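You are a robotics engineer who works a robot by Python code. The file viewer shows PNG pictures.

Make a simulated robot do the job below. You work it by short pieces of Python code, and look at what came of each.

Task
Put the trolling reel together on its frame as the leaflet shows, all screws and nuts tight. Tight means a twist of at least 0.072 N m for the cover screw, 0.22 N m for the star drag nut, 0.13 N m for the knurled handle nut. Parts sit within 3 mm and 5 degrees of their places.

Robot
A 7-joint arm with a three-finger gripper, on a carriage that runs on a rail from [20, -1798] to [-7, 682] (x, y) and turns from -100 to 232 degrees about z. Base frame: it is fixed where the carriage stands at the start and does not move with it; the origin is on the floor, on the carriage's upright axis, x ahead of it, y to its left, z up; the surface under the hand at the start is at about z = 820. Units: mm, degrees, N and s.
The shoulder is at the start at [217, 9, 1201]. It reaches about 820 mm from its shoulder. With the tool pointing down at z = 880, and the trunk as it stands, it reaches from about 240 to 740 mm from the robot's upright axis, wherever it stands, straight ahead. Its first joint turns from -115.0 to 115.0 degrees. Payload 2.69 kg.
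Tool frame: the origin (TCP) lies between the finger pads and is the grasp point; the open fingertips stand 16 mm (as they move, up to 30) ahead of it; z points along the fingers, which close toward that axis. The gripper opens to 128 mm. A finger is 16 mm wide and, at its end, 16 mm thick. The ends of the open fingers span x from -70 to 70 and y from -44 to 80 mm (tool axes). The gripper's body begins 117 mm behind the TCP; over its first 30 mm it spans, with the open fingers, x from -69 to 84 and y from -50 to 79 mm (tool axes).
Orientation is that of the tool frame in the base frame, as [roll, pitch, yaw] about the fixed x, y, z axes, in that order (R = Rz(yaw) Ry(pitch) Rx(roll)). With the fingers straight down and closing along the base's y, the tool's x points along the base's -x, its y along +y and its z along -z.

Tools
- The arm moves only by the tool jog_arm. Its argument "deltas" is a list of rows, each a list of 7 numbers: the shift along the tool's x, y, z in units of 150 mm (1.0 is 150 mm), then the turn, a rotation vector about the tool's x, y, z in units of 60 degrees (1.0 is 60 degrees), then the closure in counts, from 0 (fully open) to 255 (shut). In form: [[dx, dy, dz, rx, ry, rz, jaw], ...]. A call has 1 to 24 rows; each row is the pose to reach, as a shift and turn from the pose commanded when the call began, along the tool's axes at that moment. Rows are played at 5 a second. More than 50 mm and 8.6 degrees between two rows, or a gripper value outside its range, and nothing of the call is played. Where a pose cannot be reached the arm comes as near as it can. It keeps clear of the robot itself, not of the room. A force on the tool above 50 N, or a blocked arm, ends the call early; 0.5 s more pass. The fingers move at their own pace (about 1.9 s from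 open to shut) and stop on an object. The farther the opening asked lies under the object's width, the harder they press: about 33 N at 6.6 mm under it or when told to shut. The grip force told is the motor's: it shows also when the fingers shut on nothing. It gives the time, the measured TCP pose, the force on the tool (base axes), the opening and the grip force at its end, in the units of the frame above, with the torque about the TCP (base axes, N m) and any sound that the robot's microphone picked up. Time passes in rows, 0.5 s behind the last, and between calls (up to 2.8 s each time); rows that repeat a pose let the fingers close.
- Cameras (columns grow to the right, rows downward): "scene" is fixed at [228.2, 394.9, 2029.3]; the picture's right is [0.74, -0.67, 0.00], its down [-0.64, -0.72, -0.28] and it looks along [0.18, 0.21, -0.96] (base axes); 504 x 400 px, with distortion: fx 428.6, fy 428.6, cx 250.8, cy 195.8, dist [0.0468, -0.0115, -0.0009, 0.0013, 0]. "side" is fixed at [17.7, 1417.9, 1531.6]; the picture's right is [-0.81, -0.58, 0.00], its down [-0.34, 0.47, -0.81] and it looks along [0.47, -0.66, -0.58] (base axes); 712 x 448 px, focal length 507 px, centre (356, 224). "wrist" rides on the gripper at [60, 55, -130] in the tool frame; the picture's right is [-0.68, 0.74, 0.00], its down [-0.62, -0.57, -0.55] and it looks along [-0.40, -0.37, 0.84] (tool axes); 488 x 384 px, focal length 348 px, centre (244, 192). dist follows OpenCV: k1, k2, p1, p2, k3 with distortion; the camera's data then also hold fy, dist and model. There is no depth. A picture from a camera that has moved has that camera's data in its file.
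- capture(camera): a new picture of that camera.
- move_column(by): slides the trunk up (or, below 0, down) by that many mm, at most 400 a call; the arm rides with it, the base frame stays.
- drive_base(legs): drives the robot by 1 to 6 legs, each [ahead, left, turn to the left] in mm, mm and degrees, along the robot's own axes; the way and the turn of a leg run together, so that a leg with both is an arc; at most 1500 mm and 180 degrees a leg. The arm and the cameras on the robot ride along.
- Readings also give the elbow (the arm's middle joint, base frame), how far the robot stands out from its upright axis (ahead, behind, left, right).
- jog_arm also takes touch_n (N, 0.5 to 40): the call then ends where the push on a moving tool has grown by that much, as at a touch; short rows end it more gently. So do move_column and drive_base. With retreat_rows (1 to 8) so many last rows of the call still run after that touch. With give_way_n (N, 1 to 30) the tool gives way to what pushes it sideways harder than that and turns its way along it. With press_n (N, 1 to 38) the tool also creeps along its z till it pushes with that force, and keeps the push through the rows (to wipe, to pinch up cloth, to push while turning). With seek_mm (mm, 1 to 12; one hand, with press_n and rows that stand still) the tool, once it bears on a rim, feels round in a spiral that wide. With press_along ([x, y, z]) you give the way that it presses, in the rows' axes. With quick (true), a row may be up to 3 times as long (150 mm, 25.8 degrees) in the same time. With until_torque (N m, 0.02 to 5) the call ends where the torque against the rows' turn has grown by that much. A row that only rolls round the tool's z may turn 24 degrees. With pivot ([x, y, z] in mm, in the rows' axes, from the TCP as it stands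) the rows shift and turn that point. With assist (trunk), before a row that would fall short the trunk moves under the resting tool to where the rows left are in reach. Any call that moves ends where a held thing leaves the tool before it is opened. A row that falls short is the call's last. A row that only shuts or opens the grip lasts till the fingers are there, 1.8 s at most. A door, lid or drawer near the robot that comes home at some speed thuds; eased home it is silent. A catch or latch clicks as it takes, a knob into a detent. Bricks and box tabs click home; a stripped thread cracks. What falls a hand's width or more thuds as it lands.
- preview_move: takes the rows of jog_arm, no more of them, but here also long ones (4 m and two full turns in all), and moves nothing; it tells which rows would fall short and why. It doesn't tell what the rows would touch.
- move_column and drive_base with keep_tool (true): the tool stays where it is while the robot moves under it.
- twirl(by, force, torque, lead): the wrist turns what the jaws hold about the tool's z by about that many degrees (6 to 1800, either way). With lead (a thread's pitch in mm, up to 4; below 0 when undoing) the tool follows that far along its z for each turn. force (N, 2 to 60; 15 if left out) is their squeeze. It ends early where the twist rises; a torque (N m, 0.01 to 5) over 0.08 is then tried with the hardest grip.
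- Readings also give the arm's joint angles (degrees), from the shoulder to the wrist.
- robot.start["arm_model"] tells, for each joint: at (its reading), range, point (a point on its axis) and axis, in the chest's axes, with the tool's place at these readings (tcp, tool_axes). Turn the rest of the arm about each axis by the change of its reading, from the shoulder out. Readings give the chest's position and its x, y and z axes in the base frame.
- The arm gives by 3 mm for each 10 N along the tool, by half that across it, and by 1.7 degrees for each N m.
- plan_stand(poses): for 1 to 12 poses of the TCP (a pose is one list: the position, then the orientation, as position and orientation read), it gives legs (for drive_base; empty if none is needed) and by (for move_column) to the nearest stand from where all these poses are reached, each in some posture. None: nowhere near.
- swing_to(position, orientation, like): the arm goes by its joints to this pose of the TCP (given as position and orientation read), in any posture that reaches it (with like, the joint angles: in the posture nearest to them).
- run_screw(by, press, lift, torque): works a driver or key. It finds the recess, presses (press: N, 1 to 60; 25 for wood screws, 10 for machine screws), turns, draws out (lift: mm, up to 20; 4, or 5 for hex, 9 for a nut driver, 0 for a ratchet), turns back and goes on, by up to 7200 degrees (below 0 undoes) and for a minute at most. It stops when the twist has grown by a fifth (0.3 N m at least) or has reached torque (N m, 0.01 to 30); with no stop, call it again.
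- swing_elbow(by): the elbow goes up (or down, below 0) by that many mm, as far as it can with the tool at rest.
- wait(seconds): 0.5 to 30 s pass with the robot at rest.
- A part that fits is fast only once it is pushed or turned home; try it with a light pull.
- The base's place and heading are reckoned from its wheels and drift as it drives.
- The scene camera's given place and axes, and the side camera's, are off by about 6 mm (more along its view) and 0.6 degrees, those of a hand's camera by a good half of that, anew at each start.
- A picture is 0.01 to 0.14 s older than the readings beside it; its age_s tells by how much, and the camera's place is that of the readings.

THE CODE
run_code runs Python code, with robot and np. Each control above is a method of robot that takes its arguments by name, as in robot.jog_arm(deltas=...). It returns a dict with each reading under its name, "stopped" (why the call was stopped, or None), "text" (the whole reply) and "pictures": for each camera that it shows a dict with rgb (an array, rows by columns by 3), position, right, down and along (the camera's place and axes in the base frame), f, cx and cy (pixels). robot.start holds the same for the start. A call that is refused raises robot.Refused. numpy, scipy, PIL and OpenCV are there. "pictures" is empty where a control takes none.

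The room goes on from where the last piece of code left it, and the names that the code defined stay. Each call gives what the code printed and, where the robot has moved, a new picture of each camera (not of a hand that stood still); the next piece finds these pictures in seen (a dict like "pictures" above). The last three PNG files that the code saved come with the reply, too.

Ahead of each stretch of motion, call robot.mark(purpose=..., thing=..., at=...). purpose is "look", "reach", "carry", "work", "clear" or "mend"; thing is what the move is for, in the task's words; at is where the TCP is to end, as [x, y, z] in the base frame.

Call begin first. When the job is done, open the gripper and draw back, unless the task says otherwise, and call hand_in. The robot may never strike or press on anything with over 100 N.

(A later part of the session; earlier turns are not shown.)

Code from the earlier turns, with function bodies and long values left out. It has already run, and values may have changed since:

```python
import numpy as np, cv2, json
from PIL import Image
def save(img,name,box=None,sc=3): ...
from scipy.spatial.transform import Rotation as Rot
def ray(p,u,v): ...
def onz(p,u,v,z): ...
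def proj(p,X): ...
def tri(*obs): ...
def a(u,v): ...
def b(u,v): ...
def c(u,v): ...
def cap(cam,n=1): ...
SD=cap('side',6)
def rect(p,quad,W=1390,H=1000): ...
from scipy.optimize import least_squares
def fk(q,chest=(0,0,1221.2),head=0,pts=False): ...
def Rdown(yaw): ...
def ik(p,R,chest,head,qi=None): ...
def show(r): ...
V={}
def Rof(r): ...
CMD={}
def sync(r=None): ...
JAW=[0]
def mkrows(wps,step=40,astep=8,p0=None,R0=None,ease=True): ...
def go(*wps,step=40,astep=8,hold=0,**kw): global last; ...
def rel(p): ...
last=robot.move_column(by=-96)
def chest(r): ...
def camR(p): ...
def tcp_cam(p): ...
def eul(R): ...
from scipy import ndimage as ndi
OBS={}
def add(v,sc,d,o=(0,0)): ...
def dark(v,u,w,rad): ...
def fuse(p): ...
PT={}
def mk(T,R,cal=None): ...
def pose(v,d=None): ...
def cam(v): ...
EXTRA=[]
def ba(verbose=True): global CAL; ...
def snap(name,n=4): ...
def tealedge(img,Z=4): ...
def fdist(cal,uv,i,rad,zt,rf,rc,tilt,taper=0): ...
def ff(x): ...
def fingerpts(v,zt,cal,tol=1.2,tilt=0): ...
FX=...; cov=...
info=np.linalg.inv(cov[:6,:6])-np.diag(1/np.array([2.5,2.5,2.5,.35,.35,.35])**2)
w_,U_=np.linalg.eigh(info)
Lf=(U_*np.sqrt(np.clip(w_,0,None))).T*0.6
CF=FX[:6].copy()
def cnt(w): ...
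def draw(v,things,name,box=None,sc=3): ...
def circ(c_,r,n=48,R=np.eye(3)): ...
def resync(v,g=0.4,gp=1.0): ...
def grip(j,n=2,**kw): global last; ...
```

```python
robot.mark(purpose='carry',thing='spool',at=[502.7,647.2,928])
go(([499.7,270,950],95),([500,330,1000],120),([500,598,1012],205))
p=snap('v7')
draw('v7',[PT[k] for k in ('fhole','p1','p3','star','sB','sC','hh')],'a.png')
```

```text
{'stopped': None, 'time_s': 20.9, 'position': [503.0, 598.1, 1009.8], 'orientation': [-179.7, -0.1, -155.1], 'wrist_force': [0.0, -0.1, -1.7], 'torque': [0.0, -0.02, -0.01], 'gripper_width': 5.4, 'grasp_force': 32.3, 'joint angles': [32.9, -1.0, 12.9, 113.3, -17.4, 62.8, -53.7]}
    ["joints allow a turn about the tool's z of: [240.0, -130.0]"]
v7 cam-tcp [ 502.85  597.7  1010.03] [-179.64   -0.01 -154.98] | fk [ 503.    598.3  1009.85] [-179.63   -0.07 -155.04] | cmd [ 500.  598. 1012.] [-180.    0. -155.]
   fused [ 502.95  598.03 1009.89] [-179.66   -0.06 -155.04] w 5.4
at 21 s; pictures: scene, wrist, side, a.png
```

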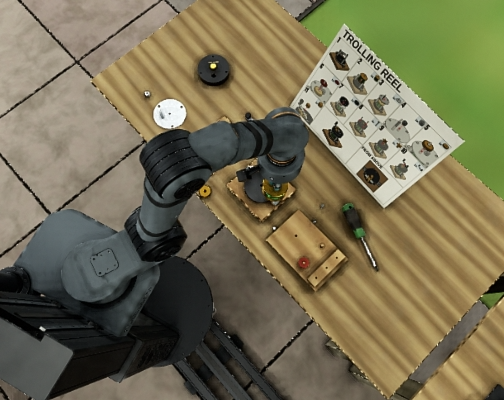

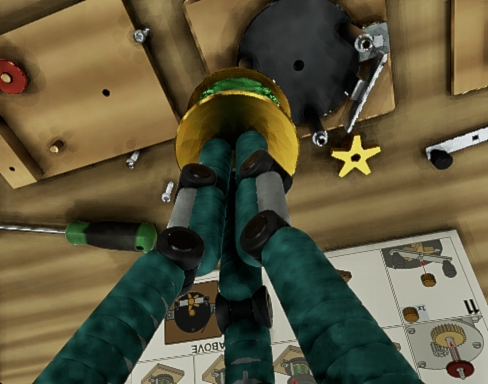

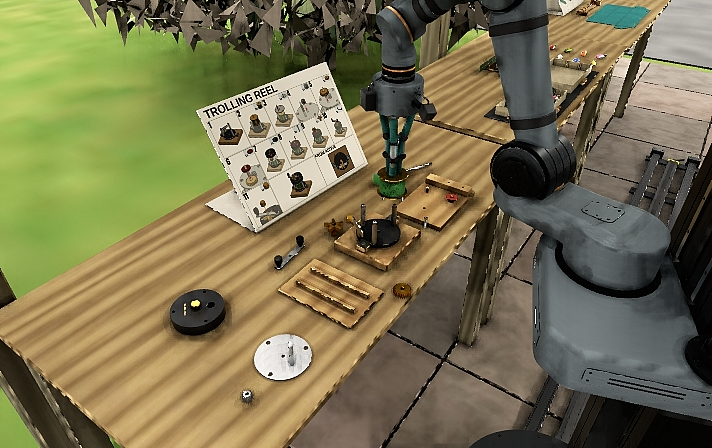

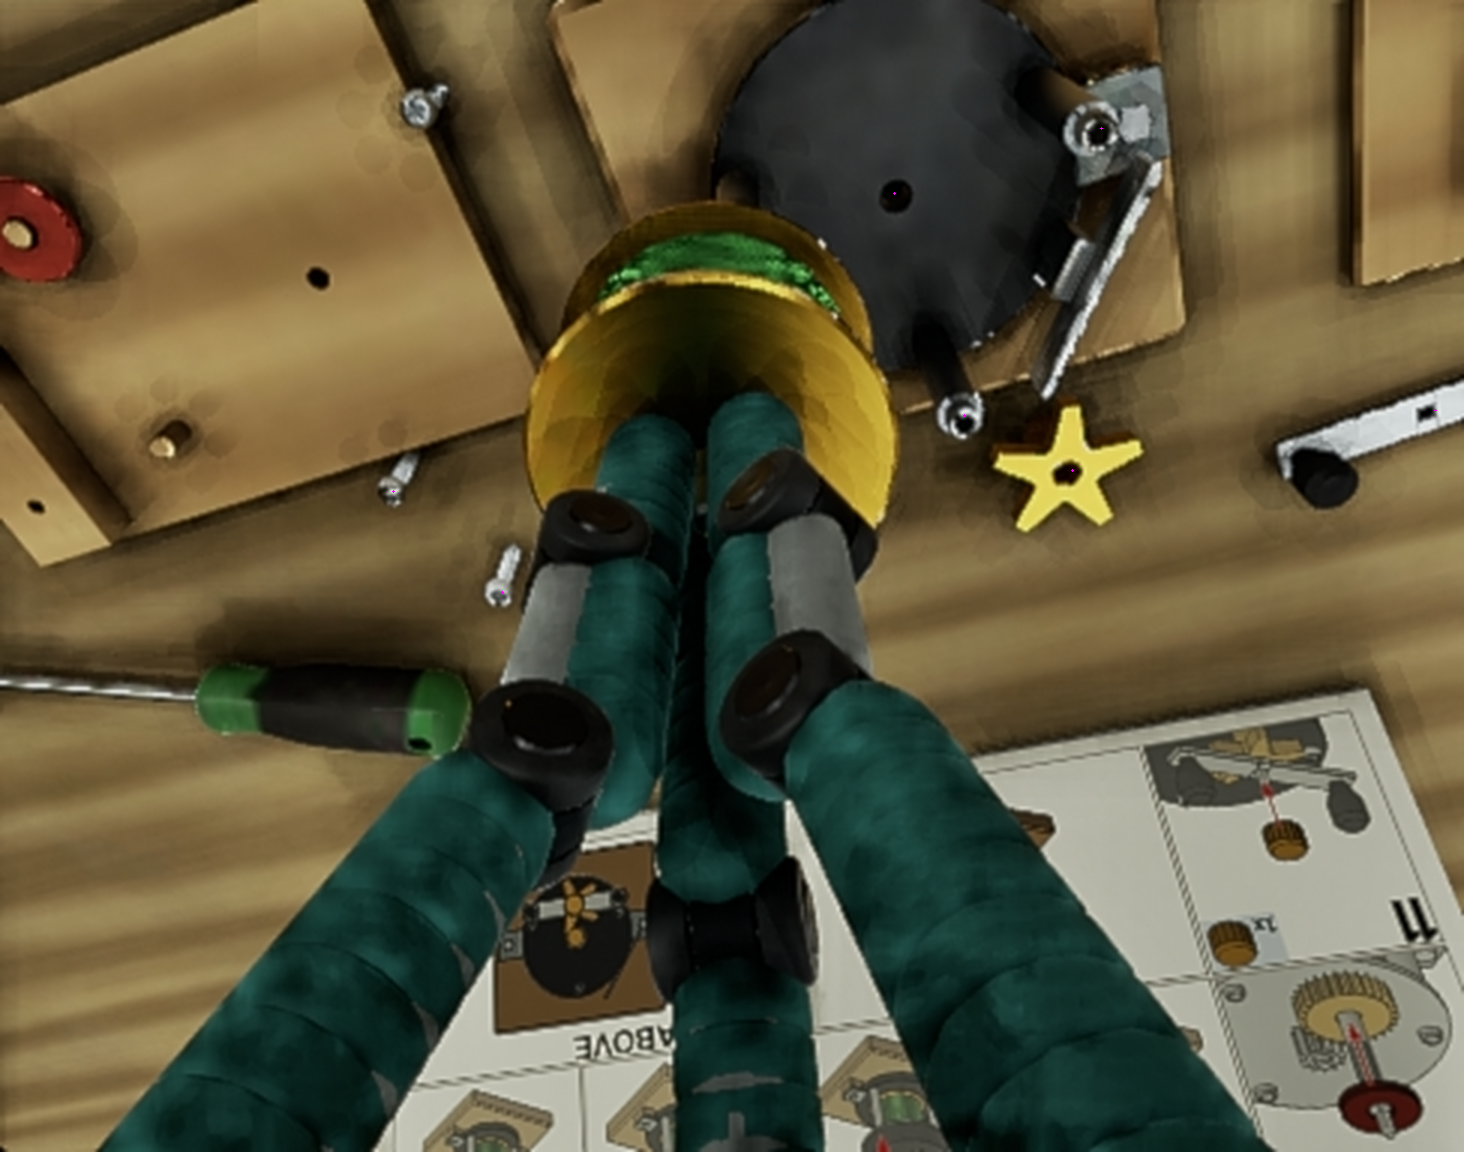

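```python
add('v7',3,{'fhole':(895,196),'p3':(1098,131),'p1':(963,422),'star':(1067,473),'sA':(418,110),'sC':(391,493),'sB':(498,597),'hang':(420,745),'hh':(1426,413),'bhole':(318,277),'wpeg':(16,234),'peg':(163,447),'h3':(36,506),'LBL':(1368,689),'cl+':(1133,121)})
for k,rad in {'fhole':8,'bhole':7,'h3':5,'hh':5,'star':7}.items():
    o=OBS[('v7',k)]; OBS[('v7',k)]=[*dark('v7',o[0],o[1],rad),0.3]
ba()
def edges_near(c_,P,N,rng=3.0,pol=0,chan=None,ming=4):
    """P model points, N outward 3D dirs; returns measured pixel edge pts"""
    img=c_['rgb'].astype(np.float32); uv=np.atleast_2d(proj(c_,P)); out=[];keep=[];ns=[]
    T=np.cross(N,[0,0,1.]) if not isinstance(N,tuple) else N[1]
    N=N[0] if isinstance(N,tuple) else N
    t=np.atleast_2d(proj(c_,P+T*.1))-uv; t/=np.linalg.norm(t,axis=1)[:,None]; n=np.stack([t[:,1],-t[:,0]],1)
    sg=np.sign(((np.atleast_2d(proj(c_,P+N*.1))-uv)*n).sum(1)); n*=sg[:,None]
    ts=np.arange(-rng,rng+.01,.125)
    ch=[ndi.spline_filter(img[...,k]) for k in range(3)] if chan is None else [ndi.spline_filter(img@np.array(chan,np.float32))]
    for i in range(len(uv)):
        if not(rng<uv[i,0]<img.shape[1]-rng and rng<uv[i,1]<img.shape[0]-rng): continue
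        pr=np.mean([np.stack([ndi.map_coordinates(g,[uv[i,1]+n[i,1]*ts+t[i,1]*s_-.5,uv[i,0]+n[i,0]*ts+t[i,0]*s_-.5],order=3,prefilter=False,mode='nearest') for g in ch],1) for s_ in (-.7,0,.7)],0)
        g=np.gradient(pr,axis=0)/.125; gm=np.linalg.norm(g,axis=1) if pol==0 else pol*g.mean(1)
        k=gm.argmax()
        if gm[k]<ming or k in(0,len(ts)-1): continue
        out.append(uv[i]+n[i]*ts[k]); keep.append(i); ns.append(n[i])
    return np.array(out),np.array(keep),np.array(ns)
def fitcirc(c_,cen,r,arcs=((0,360),),fixr=False,rng=3.0,pol=0,chan=None,n=90,it=3,ming=4):
    cen=np.array(cen,float); th=np.radians(np.concatenate([np.linspace(a_,b_,max(4,int(n*(b_-a_)/360)),endpoint=False) for a_,b_ in arcs]))
    N=np.stack([np.cos(th),np.sin(th),0*th],1)
    for k in range(it):
        E,keep,ns=edges_near(c_,cen+r*N,N,rng if k==0 else max(1.5,rng*.6),pol,chan,ming)
        X=np.array([onz(c_,u,w,cen[2])[:2] for u,w in E])
        f=lambda x: np.linalg.norm(X-x[:2],axis=1)-(r if fixr else x[2])
        q=least_squares(f,[*cen[:2]]+([] if fixr else [r]),loss='cauchy',f_scale=.2); cen[:2]=q.x[:2]; r=r if fixr else q.x[2]
    return cen.round(2),round(float(r),2),round(float(np.median(np.abs(q.fun))),2),len(E)
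def toolcam(v):
    c_=mk(np.zeros(3),np.eye(3)); c_['rgb']=V[v]['rgb']; return c_
# static spool in v4/v5: flange heights
for v in ('v4','v5'):
    c_=cam(v); print(v,'top',fitcirc(c_,[499.6,268.5,875],32,((-20,115),) if v=='v5' else ((60,330),),rng=2))
    print(v,'bot',fitcirc(c_,[499.6,268.5,829],32,((-15,110),),fixr=True,rng=4))
for v in ('v6','v7'):
    c_=toolcam(v); print(v,'top',fitcirc(c_,[0,0,32],32,((-60,-5),(90,150)),fixr=True,rng=2),'bot',fitcirc(c_,[0,0,76.7],32,((-20,105),),fixr=True,rng=4))
draw(toolcam('v7'),[circ([0,0,32],32),circ([0,0,76.7],32)],'a.png',(150,40,330,220),7)
```

```text
CAL [-0.9   4.81 -3.35 -0.16 -0.05 -0.02] sd [0.39 0.31 1.31 0.1  0.08 0.05]
v0 [-0.16 -0.32  0.24 -0.03  0.02  0.01] rms 0.46 []
v1 [ 0.28  0.29  0.13  0.01 -0.03  0.  ] rms 0.39 []
v2 [-0.3  -0.25 -0.14  0.    0.02 -0.13] rms 0.45 [('spb', [2.0, 0.2])]
v3 [ 0.73 -0.31 -0.06 -0.02 -0.03  0.01] rms 0.24 []
v4 [-0.17 -0.27  0.14 -0.01  0.    0.  ] rms 0.13 []
v5 [ 0.02  0.48 -0.04  0.01  0.01  0.  ] rms 0.21 []
v7 [-0.24  0.44 -0.28  0.01  0.03  0.06] rms 0.27 []
fhole [502.9 647.7 853. ] [0.3 0.5 1.5]
p3 [488.  687.5 907.3] [0.4 0.5 1.6]
p1 [545.5 648.1 906.6] [0.5 0.6 1.7]
star [603.4 681.2 848.8] [0.5 0.5 1.5]
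sA [445.  533.3 848.2] [0.4 0.6 1.6]
sC [545.5 472.6 848.4] [0.5 0.8 1.8]
sB [592.2 489.5 849. ] [0.6 0.8 1.7]
tip [579.1 254.7 823.7] [0.5 0.9 1.8]
cl+ [502.2 708.9 856.7] [0.4 0.5 1.8]
cl- [503.9 590.1 863.7] [ 0.7  5.9 10.1]
hang [645.7 432.6 850.4] [1.2 1.8 2.2]
bk1 [409.6 527.  831.7] [0.6 0.7 1.8]
bk2 [538.9 525.5 825.9] [0.9 4.5 6. ]
ba2 [574.1 571.3 832. ] [1.4 3.3 5.3]
ba1 [437.3 573.6 839.8] [1.2 3.8 5.9]
hh [632.4 802.3 822.6] [0.6 0.5 1.7]
LBL [749.3 784.8 824.7] [1.5 0.7 2.3]
LBR [724.3 366.3 824.5] [ 6.  10.6  8.3]
bhole [479.6 477.9 831.6] [0.3 0.5 1.5]
wpeg [440.4 409.5 845.3] [0.5 1.2 2. ]
peg [510.6 407.6 843.1] [0.5 1.4 2.2]
h1 [436.4 357.1 847.3] [0.4 0.4 1.3]
h2 [476.3 357.6 847.1] [0.3 0.4 1.3]
h3 [516.  358.2 847.1] [0.4 1.  1.6]
spb [499.6 268.5 874.8] [0.5 0.8 1.6]
spt [499.7 268.4 895. ] [0.6 0.7 1.7]
bar1 [416.  370.7 847. ] [0.7 0.5 1.6]
bar2 [416.  342.8 846.4] [0.8 0.5 1.7]
v4 top (array([499.58, 268.1 , 875.  ]), 32.01, 0.08, 54)
v4 bot (array([500.69, 268.75, 829.  ]), 32.0, 0.18, 31)
v5 top (array([499.31, 267.86, 875.  ]), 32.21, 0.05, 29)
v5 bot (array([500.54, 268.79, 829.  ]), 32.0, 0.12, 31)
v6 top (array([-0.03, -0.5 , 32.  ]), 32.0, 0.18, 17) bot (array([ 1.28,  0.48, 76.7 ]), 32.0, 0.13, 31)
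v7 top (array([ 0.04, -0.07, 32.  ]), 32.0, 0.17, 22) bot (array([ 0.7 ,  0.56, 76.7 ]), 32.0, 0.26, 31)
at 21 s; pictures: a.png
```

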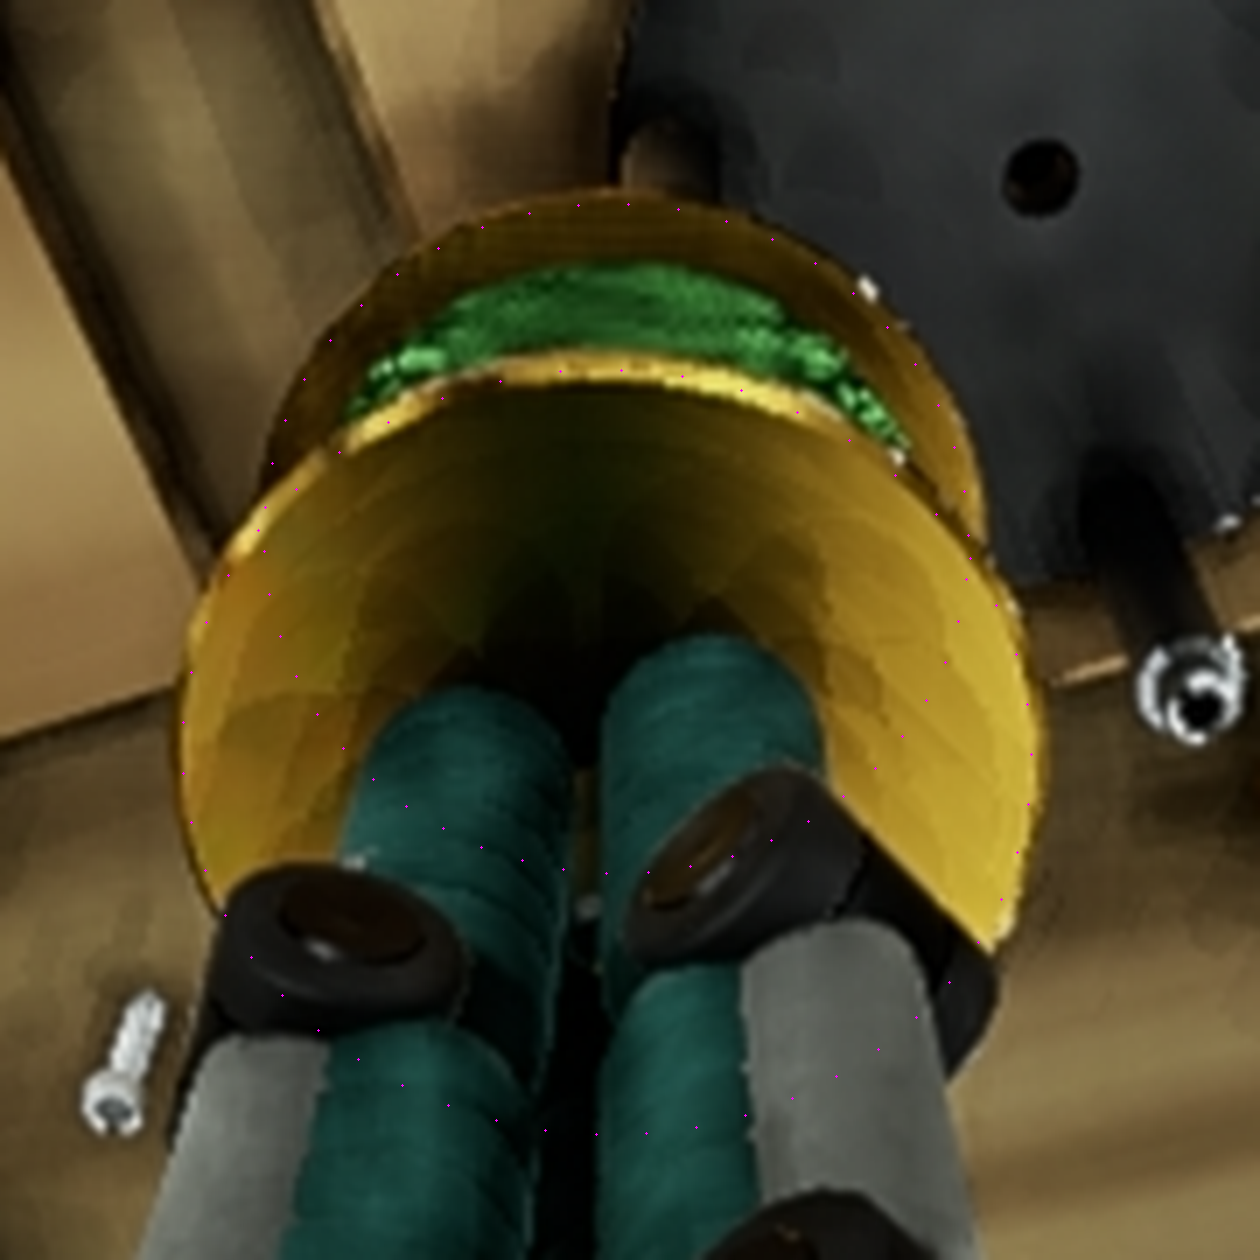

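```python
resync('v7',0.5)
C0=np.array([502.9,647.7])
go(([502.9,640,1008],210),([*C0,995],210),([*C0,944],210),step=22)
p=snap('v8')
draw('v8',[PT[k] for k in ('fhole','p1','p3','star','sA','sC','hh')],'a.png')
```

```text
{'stopped': None, 'time_s': 22.6, 'position': [501.3, 647.7, 943.9], 'orientation': [179.8, 0.0, -150.3], 'wrist_force': [0.1, 0.3, -1.2], 'torque': [0.01, -0.02, -0.01], 'gripper_width': 6.0, 'grasp_force': 32.1, 'joint angles': [27.9, -2.2, 19.3, 122.9, -11.1, 44.1, -47.3]}
    ["joints allow a turn about the tool's z of: [240.0, -130.0]"]
v8 cam-tcp [502.02 648.42 944.18] [ 179.8     0.07 -150.16] | fk [501.14 648.37 943.87] [ 179.75    0.01 -150.24] | cmd [502.9 647.7 944. ] [-180.    0. -150.]
   fused [501.49 648.16 943.98] [ 179.78    0.03 -150.23] w 6.0
at 23 s; pictures: scene, wrist, side, a.png
```

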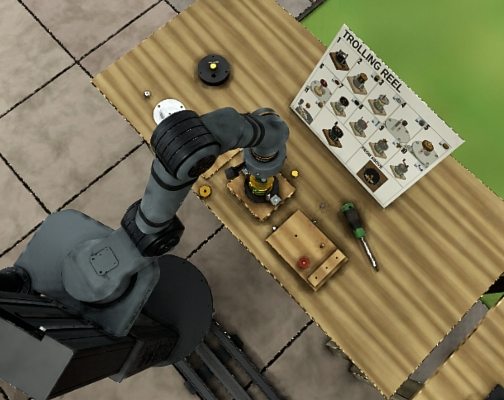

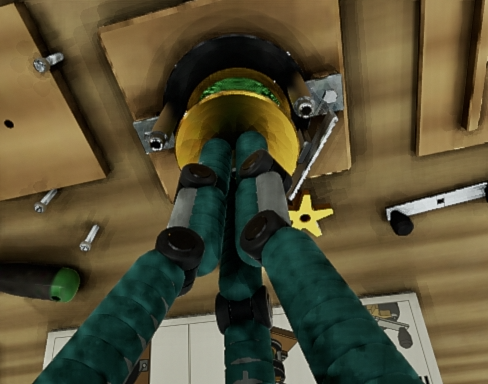

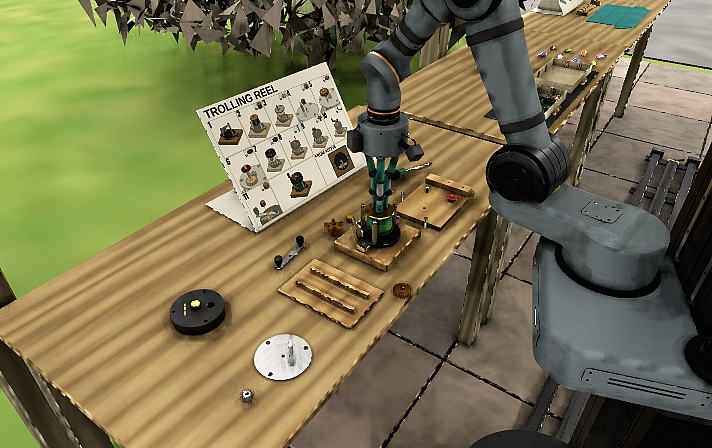

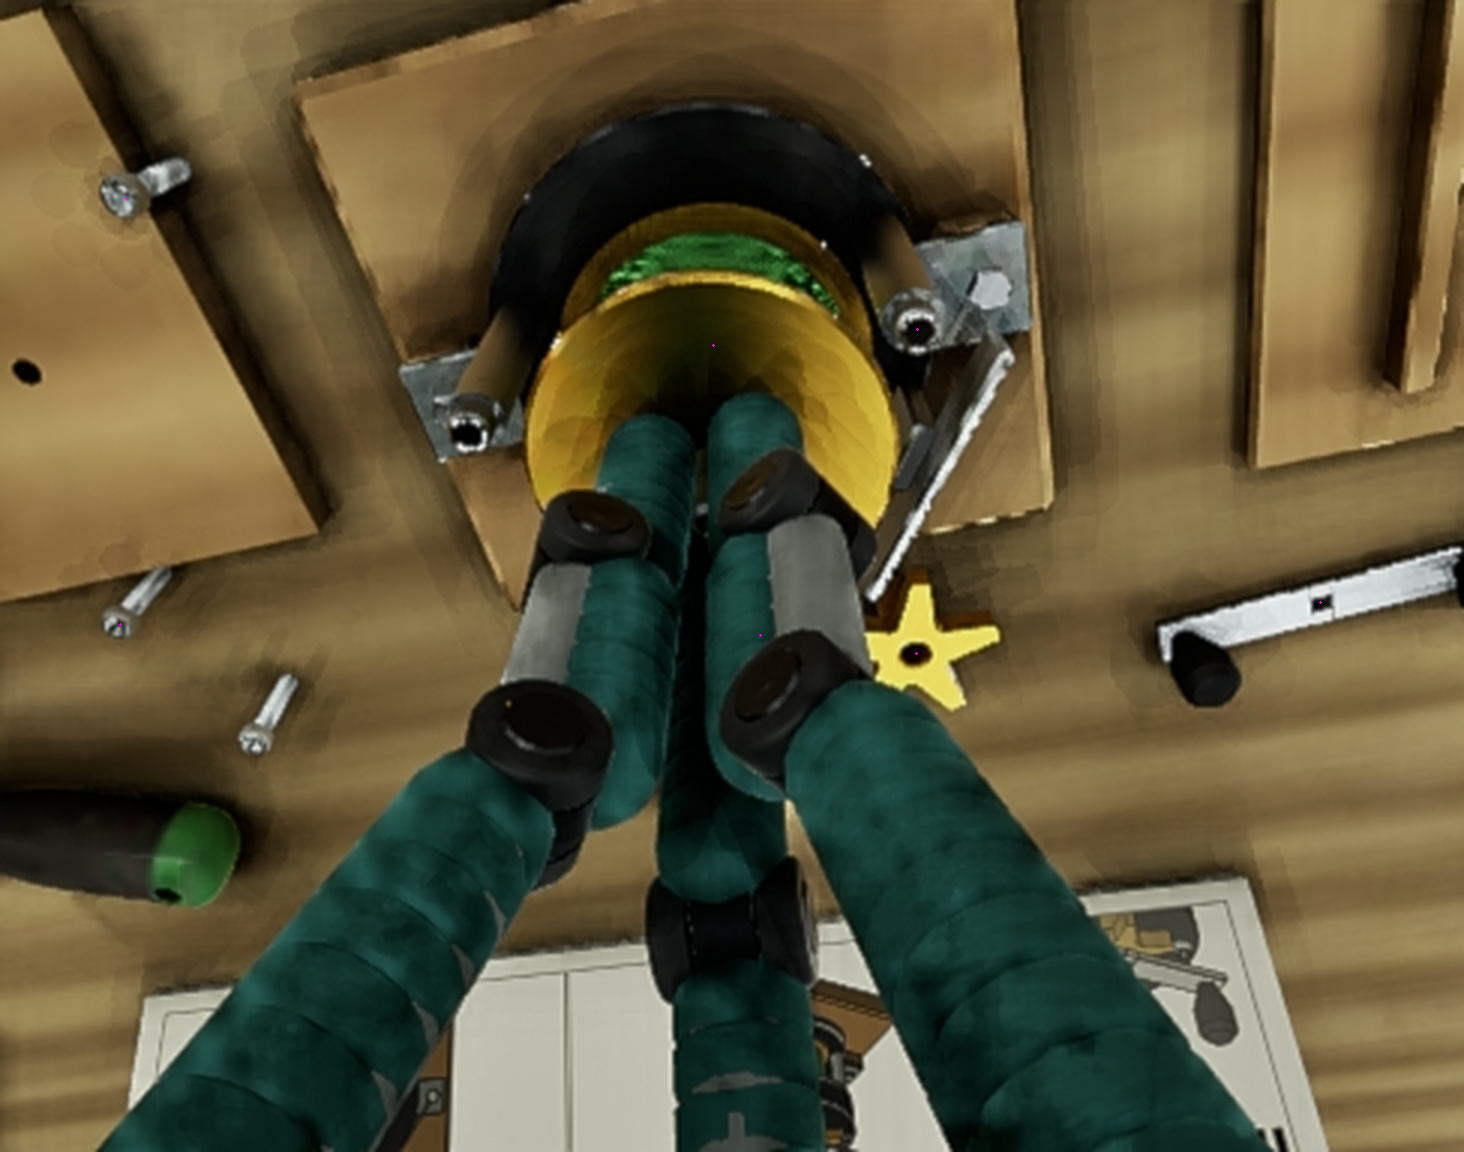

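```python
add('v8',3,{'p3':(917,329),'p2':(468,434),'star':(915,654),'sA':(121,197),'sC':(117,626),'sB':(254,740),'hang':(167,895),'hh':(1322,603),'bhole':(26,372),'LBL':(1246,877),'LBR':(144,996),'cl+':(989,289)})
for k,rad in {'bhole':8,'hh':5.5,'star':8}.items():
    o=OBS[('v8',k)]; OBS[('v8',k)]=[*dark('v8',o[0],o[1],rad),0.3]
ba(False)
for k in ('fhole','p1','p2','p3'): print(k,PT[k].round(2))
def circum(a_,b_,c_):
    A=2*np.array([b_-a_,c_-a_]); x=np.linalg.solve(A,[b_@b_-a_@a_,c_@c_-a_@a_]); return x,np.linalg.norm(x-a_)
print(circum(*[PT[k][:2] for k in ('p1','p2','p3')]))
T,R=pose('v8'); tip=T+R@np.array([0,-.4,84.5]); print(T,tip)
d=PT['fhole'][:2]-tip[:2]; print(d)
p0=CMD['p'].copy()
go((p0+[*d,-4],CMD['R']),(p0+[*d,-20],CMD['R']),step=2.5,touch_n=5)
p=snap('v9')
```

```text
CAL [-1.01  4.73 -3.01 -0.17 -0.05 -0.03] sd [0.37 0.3  1.28 0.09 0.08 0.04]
fhole [502.91 647.57 853.09]
p1 [545.51 648.04 906.6 ]
p2 [489.07 607.32 907.93]
p3 [488.03 687.43 907.29]
(array([502.94493378, 647.55817753]), np.float64(42.56878230718184))
[501.78094416 648.36221137 943.43542589] [501.86226088 648.32523041 858.93452637]
[ 1.05084251 -0.7545054 ]
{'stopped': "stopped in row 9: the force on the tool changed by as much as was asked; the commanded pose now lies on the row's line, as far along as the tool got", 'time_s': 24.9, 'position': [501.6, 647.6, 931.5], 'orientation': [-179.9, 0.3, -150.3], 'wrist_force': [0.4, 0.1, -1.9], 'torque': [0.03, -0.06, -0.03], 'gripper_width': 6.0, 'grasp_force': 32.0, 'joint angles': [27.9, -1.9, 20.9, 124.1, -10.3, 40.2, -46.2]}
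    ["joints allow a turn about the tool's z of: [240.0, -130.0]", "stopped in row 9: the force on the tool changed by as much as was asked; the commanded pose now lies on the row's line, as far along as the tool got"]
v9 cam-tcp [503.3  646.06 931.31] [-179.78    0.28 -150.21] | fk [502.35 646.   931.96] [-179.81    0.33 -150.34] | cmd [501.6 647.6 931.5] [-179.9    0.3 -150.3]
   fused [502.42 646.55 931.59] [-179.83    0.3  -150.28] w 6.0
at 25 s; pictures: scene, wrist, side
```

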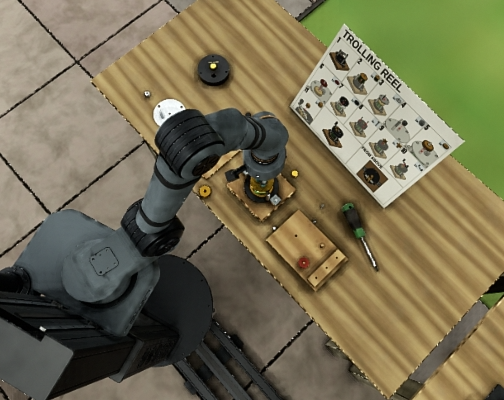

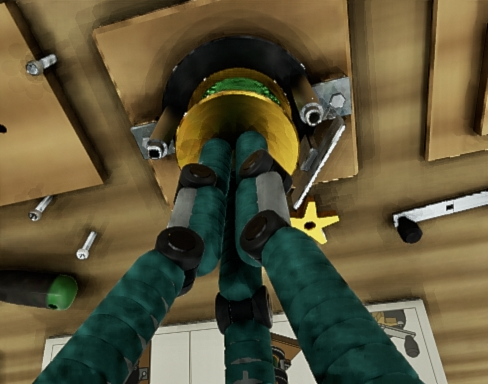

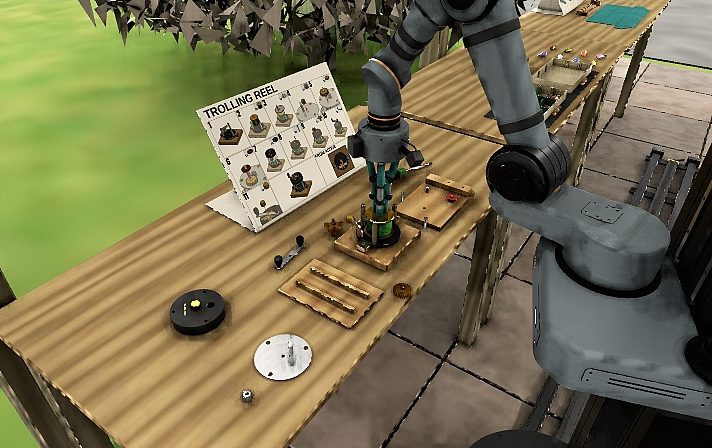

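```python
def press(n,rows=5,**kw):
    global last
    r=robot.jog_arm(deltas=[[0,0,0,0,0,0,float(JAW[0])]]*rows,press_n=n,**kw); last=r; show(r); sync(r); return r
robot.mark(purpose='work',thing='spool',at=[502.9,647.6,929])
press(12,6)
p=snap('v10')
c_=toolcam('v10'); print('top',fitcirc(c_,[0,0,32],32,((-60,-5),(90,150)),fixr=True,rng=2),'bot',fitcirc(c_,[0,0,76.7],32,((-20,105),),fixr=True,rng=4))
draw(toolcam('v10'),[circ([0,0,32],32),circ([0,0,76.7],32)],'a.png',(120,20,360,220),5)
save(cap('side',3)['rgb'],'b.png',(330,170,430,280),9)
```

```text
{'stopped': None, 'time_s': 26.2, 'position': [502.4, 647.9, 930.5], 'orientation': [-179.7, 0.4, -150.2], 'wrist_force': [0.4, 2.1, 11.1], 'torque': [0.01, -0.02, 0.0], 'gripper_width': 6.0, 'grasp_force': 31.9, 'joint angles': [27.7, -1.9, 21.1, 124.2, -10.3, 39.7, -45.9]}
    ['mean force: [0.5, 1.95, 9.17]', "joints allow a turn about the tool's z of: [240.0, -130.0]"]
v10 cam-tcp [502.76 648.05 931.52] [-179.69    0.4  -150.12] | fk [502.3  647.34 930.74] [-179.67    0.39 -150.19] | cmd [502.4 647.9 930.5] [-179.7    0.4 -150.2]
   fused [502.49 647.76 930.92] [-179.69    0.4  -150.17] w 6.0
top (array([-0.02, -0.09, 32.  ]), 32.0, 0.16, 20) bot (array([ 0.97,  0.48, 76.7 ]), 32.0, 0.22, 31)
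at 26 s; pictures: scene, wrist, side, a.png, b.png
```

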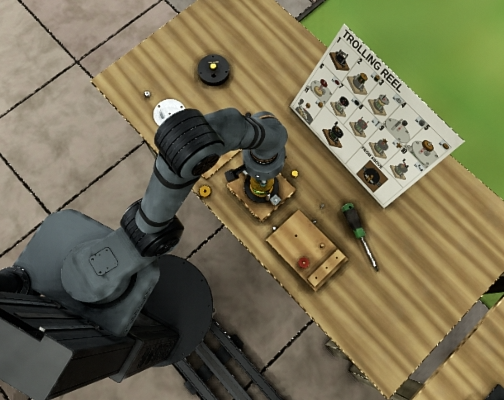

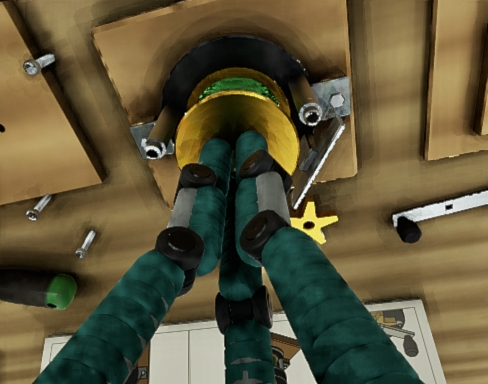

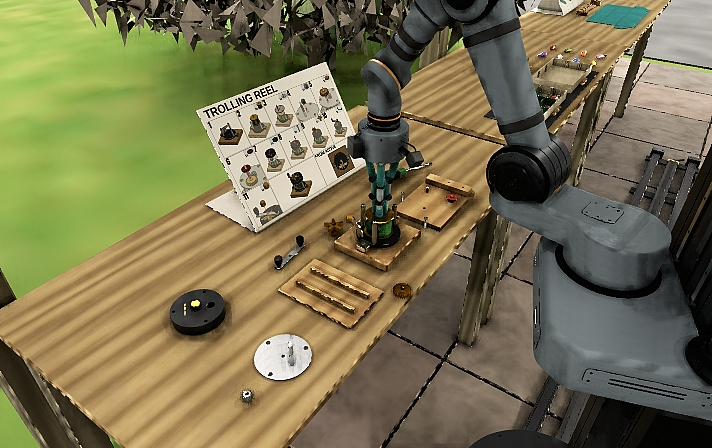

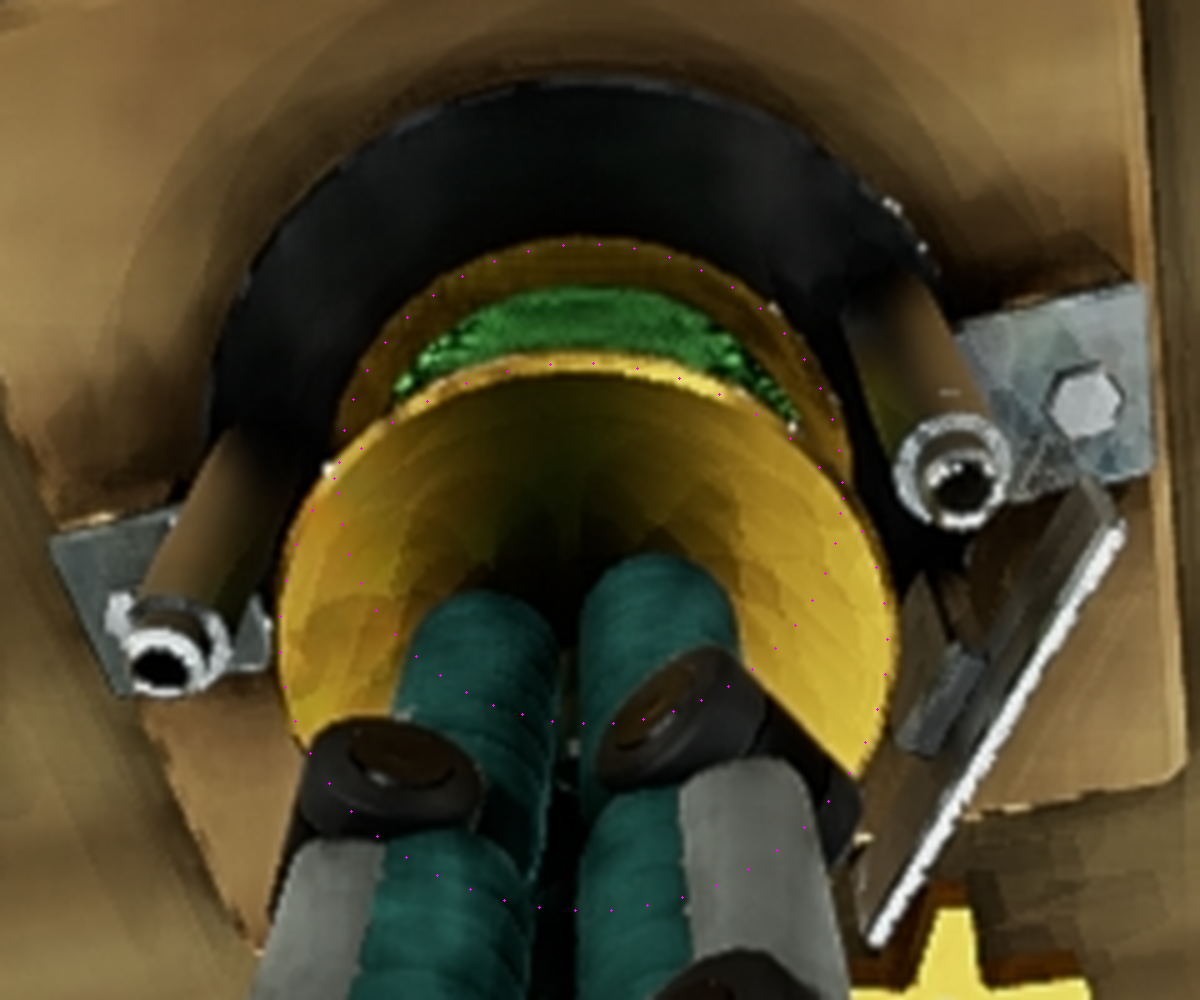

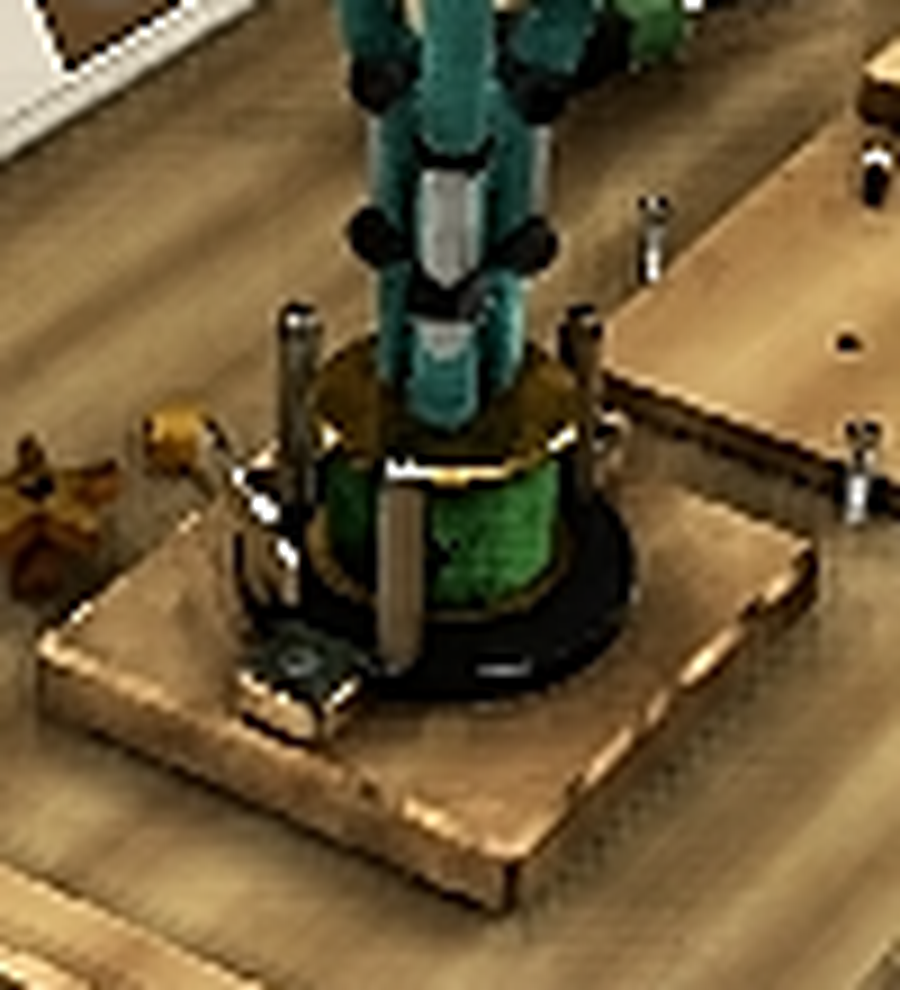

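```python
robot.mark(purpose='clear',thing='spool',at=[502.9,648,975])
p0=CMD['p'].copy(); R0=CMD['R'].copy()
rows=[[0,0,-2.5/150,0,0,0,255],[0,0,-3/150,0,0,0,215],[0,0,-4/150,0,0,0,205],[0,0,-10/150,0,0,0,195],[0,0,-28/150,0,0,0,180],[0,0,-45/150,0,0,0,170]]
last=robot.jog_arm(deltas=rows); show(last); JAW[0]=170; sync()
p=snap('v11'); CMD['p']=p['F'][0].copy()
draw('v11',[PT[k] for k in ('p1','p2','p3')]+[[*C0,920]],'a.png',(100,0,380,240),5)
robot.mark(purpose='reach',thing='plate',at=[428,1020,870])
go(([440,1010,945],95,150))
p=snap('v12'); save(p['rgb'],'b.png',sc=3)
```

```text
{'stopped': None, 'time_s': 28.1, 'position': [502.2, 645.0, 971.7], 'orientation': [180.0, 0.3, -150.1], 'wrist_force': [-0.3, -0.1, -0.3], 'torque': [0.01, -0.03, 0.01], 'gripper_width': 42.7, 'grasp_force': 0.2, 'joint angles': [28.5, -2.5, 15.3, 120.4, -13.3, 51.4, -49.6]}
    ["joints allow a turn about the tool's z of: [240.0, -130.0]"]
v11 cam-tcp [502.33 645.06 973.26] [-179.93    0.37 -150.14] | fk [501.13 644.87 972.42] [ 179.98    0.25 -150.21] | cmd [502.2 645.  971.7] [ 180.     0.3 -150.1]
   fused [501.89 644.98 972.46] [-179.98    0.31 -150.15] w 42.7
{'stopped': None, 'time_s': 31.8, 'position': [439.5, 1010.4, 942.1], 'orientation': [-179.7, 0.3, 95.0], 'wrist_force': [-1.3, 0.2, 0.3], 'torque': [-0.04, -0.03, -0.01], 'gripper_width': 52.5, 'grasp_force': 0.1, 'joint angles': [-28.0, 13.3, 27.0, 109.2, -13.8, 51.5, 106.1]}
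    ["joints allow a turn about the tool's z of: [70.0, -290.0]"]
v12 cam-tcp [ 440.42 1012.34  942.79] [-179.63    0.31   95.14] | fk [ 439.8  1011.73  943.11] [-179.74    0.34   95.1 ] | cmd [ 440. 1010.  945.] [180.   0.  95.]
   fused [ 439.91 1011.49  942.67] [-179.69    0.32   95.08] w 52.5
at 32 s; pictures: scene, wrist, side, a.png, b.png
```

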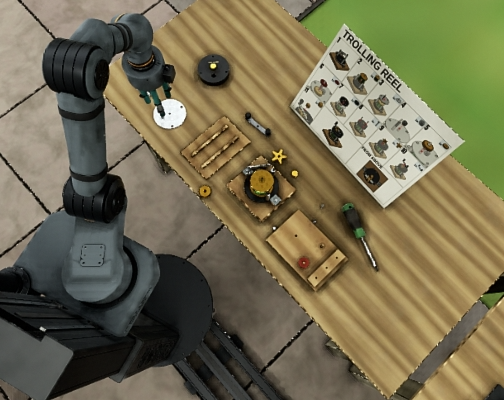

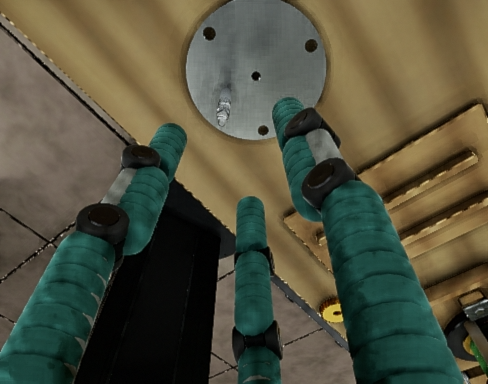

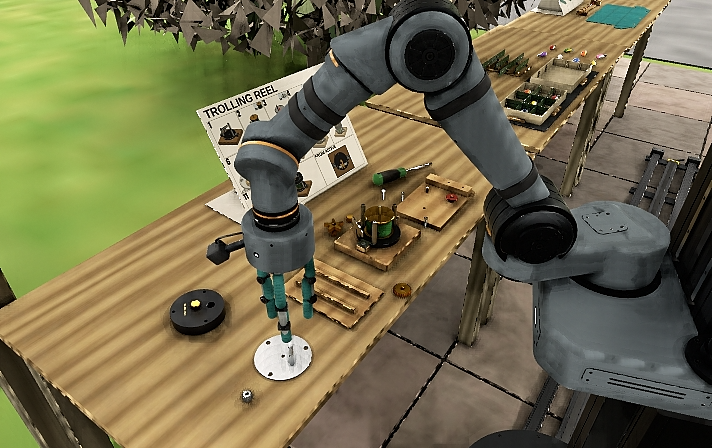

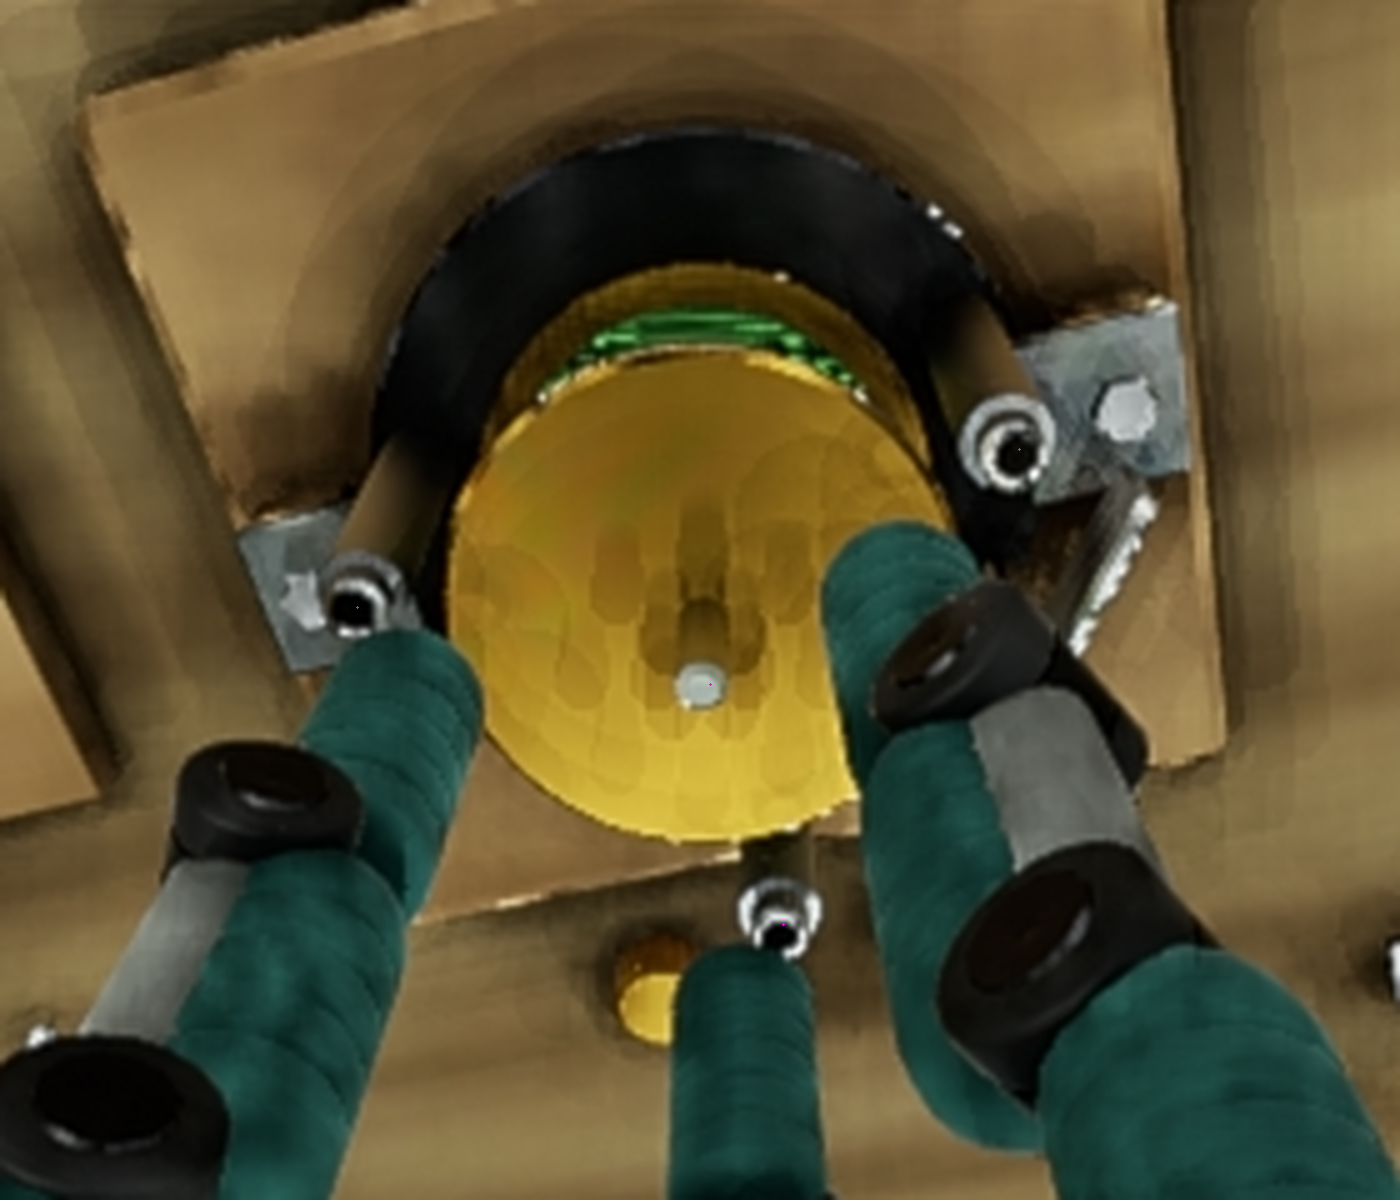

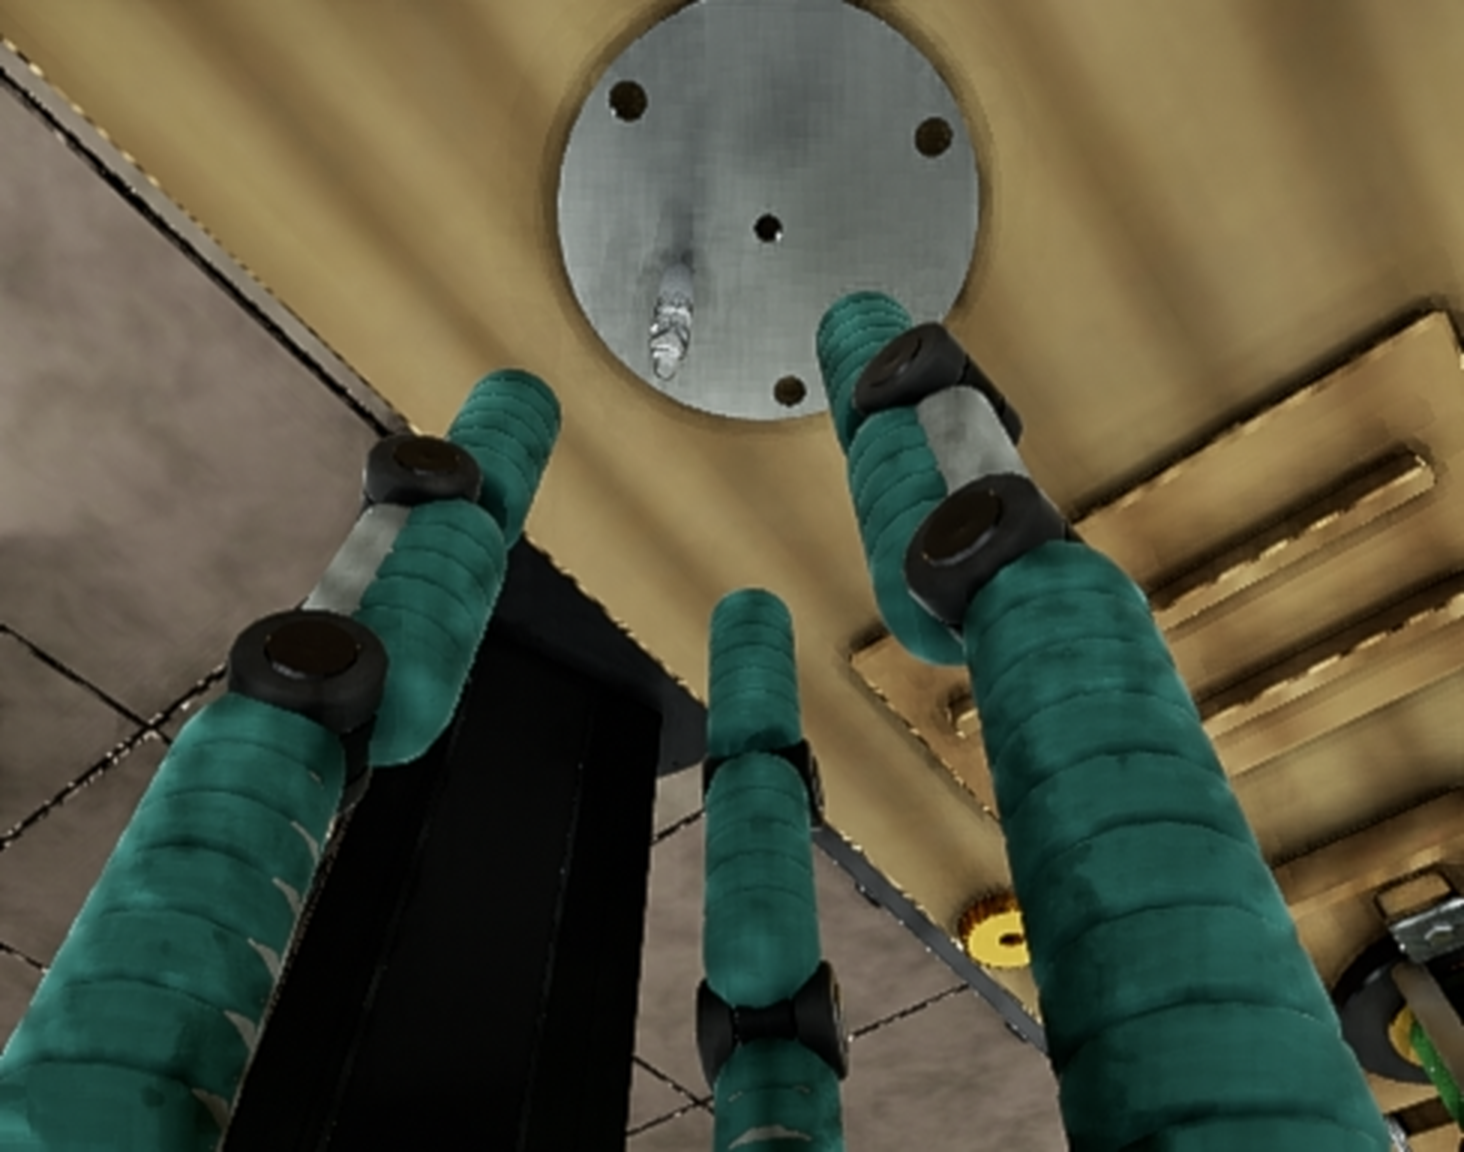

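```python
def bright(v,u,w,rad):
    V['_t']={'rgb':255-V[v]['rgb']}; return dark('_t',u,w,rad)
add('v11',5,{'p2':(350,607),'p3':(1016,455),'p1':(781,935),'cl+':(1128,410)},(100,0))
for k in ('p1','p2','p3'):
    o=OBS[('v11',k)]; u,w=dark('v11',o[0],o[1],5.5); print(k,o,u,w); OBS[('v11',k)]=[u,w,0.3]
ba(False)
for k in ('fhole','p1','p2','p3'): print(k,PT[k].round(2))
print(circum(*[PT[k][:2] for k in ('p1','p2','p3')]))
c_=cam('v11'); print('flange',fitcirc(c_,[*C0,900],32,((-30,20),(130,330)),rng=3),'tip',onz(c_,100+701/5,686/5,920.2))
c_=cam('v12')
H=[dark('v12',u/3,w/3,rad) for u,w,rad in ((768,228,8),(933,136,10),(628,100,10),(789,391,9))]
for z in (822,824,826,828):
    X=np.array([onz(c_,u,w,z) for u,w in H]); d=X[1:,:2]-X[0,:2]
    print(z,X[0].round(2),np.linalg.norm(d,axis=1).round(2),np.degrees(np.arctan2(d[:,1],d[:,0])).round(2),circum(*X[1:,:2]))
print(fitcirc(c_,[*X[0,:2],825],49,((100,260),(300,380)),rng=4))
print('shaft base',onz(c_,677/3,278/3,825))
for z in (870,875,880): print('top',onz(c_,665/3,370/3,z))
save(c_['rgb'],'a.png',(180,0,340,150),8)
save(SD['rgb'],'b.png',(235,320,325,410),12)
```

```text
p1 [256.2, 187.0, 0.7] 254.95867485255312 188.2442111520036
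p2 [170.0, 121.4, 0.7] 169.9901718948391 122.15154487123516
p3 [303.2, 91.0, 0.7] 303.59304183601904 90.7356199066449
CAL [-1.01  4.71 -2.9  -0.18 -0.05 -0.02] sd [0.37 0.3  1.28 0.09 0.08 0.04]
fhole [503.01 647.46 853.21]
p1 [546.08 647.34 907.6 ]
p2 [489.1  606.93 907.38]
p3 [488.01 687.48 907.38]
(array([503.217132  , 647.40387083]), np.float64(42.86347362866756))
flange (array([501.78, 647.85, 900.  ]), 32.6, 0.24, 60) tip [502.25501358 647.19505384 920.2       ]
822 [ 458.92 1016.15  822.  ] [42.54 42.3  42.49] [  -9.03  100.92 -118.65] (array([ 459.00268603, 1016.03509972]), np.float64(42.43162914741658))
824 [ 459.2  1016.63  824.  ] [42.2  41.96 42.16] [  -9.03  100.92 -118.65] (array([ 459.2859034 , 1016.51183789]), np.float64(42.09608091267163))
826 [ 459.48 1017.1   826.  ] [41.86 41.63 41.82] [  -9.03  100.92 -118.65] (array([ 459.56912078, 1016.98857605]), np.float64(41.760532677922996))
828 [ 459.77 1017.58  828.  ] [41.53 41.3  41.49] [  -9.03  100.92 -118.65] (array([ 459.85233815, 1017.46531421]), np.float64(41.4249844431785))
(array([ 459.29, 1016.74,  825.  ]), 49.3, 0.06, 59)
shaft base [ 434.84991564 1020.68462686  825.        ]
top [ 431.36227628 1017.18432741  870.        ]
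top [ 432.91063375 1018.62732026  875.        ]
top [ 434.45899122 1020.07031312  880.        ]
at 32 s; pictures: a.png, b.png
```

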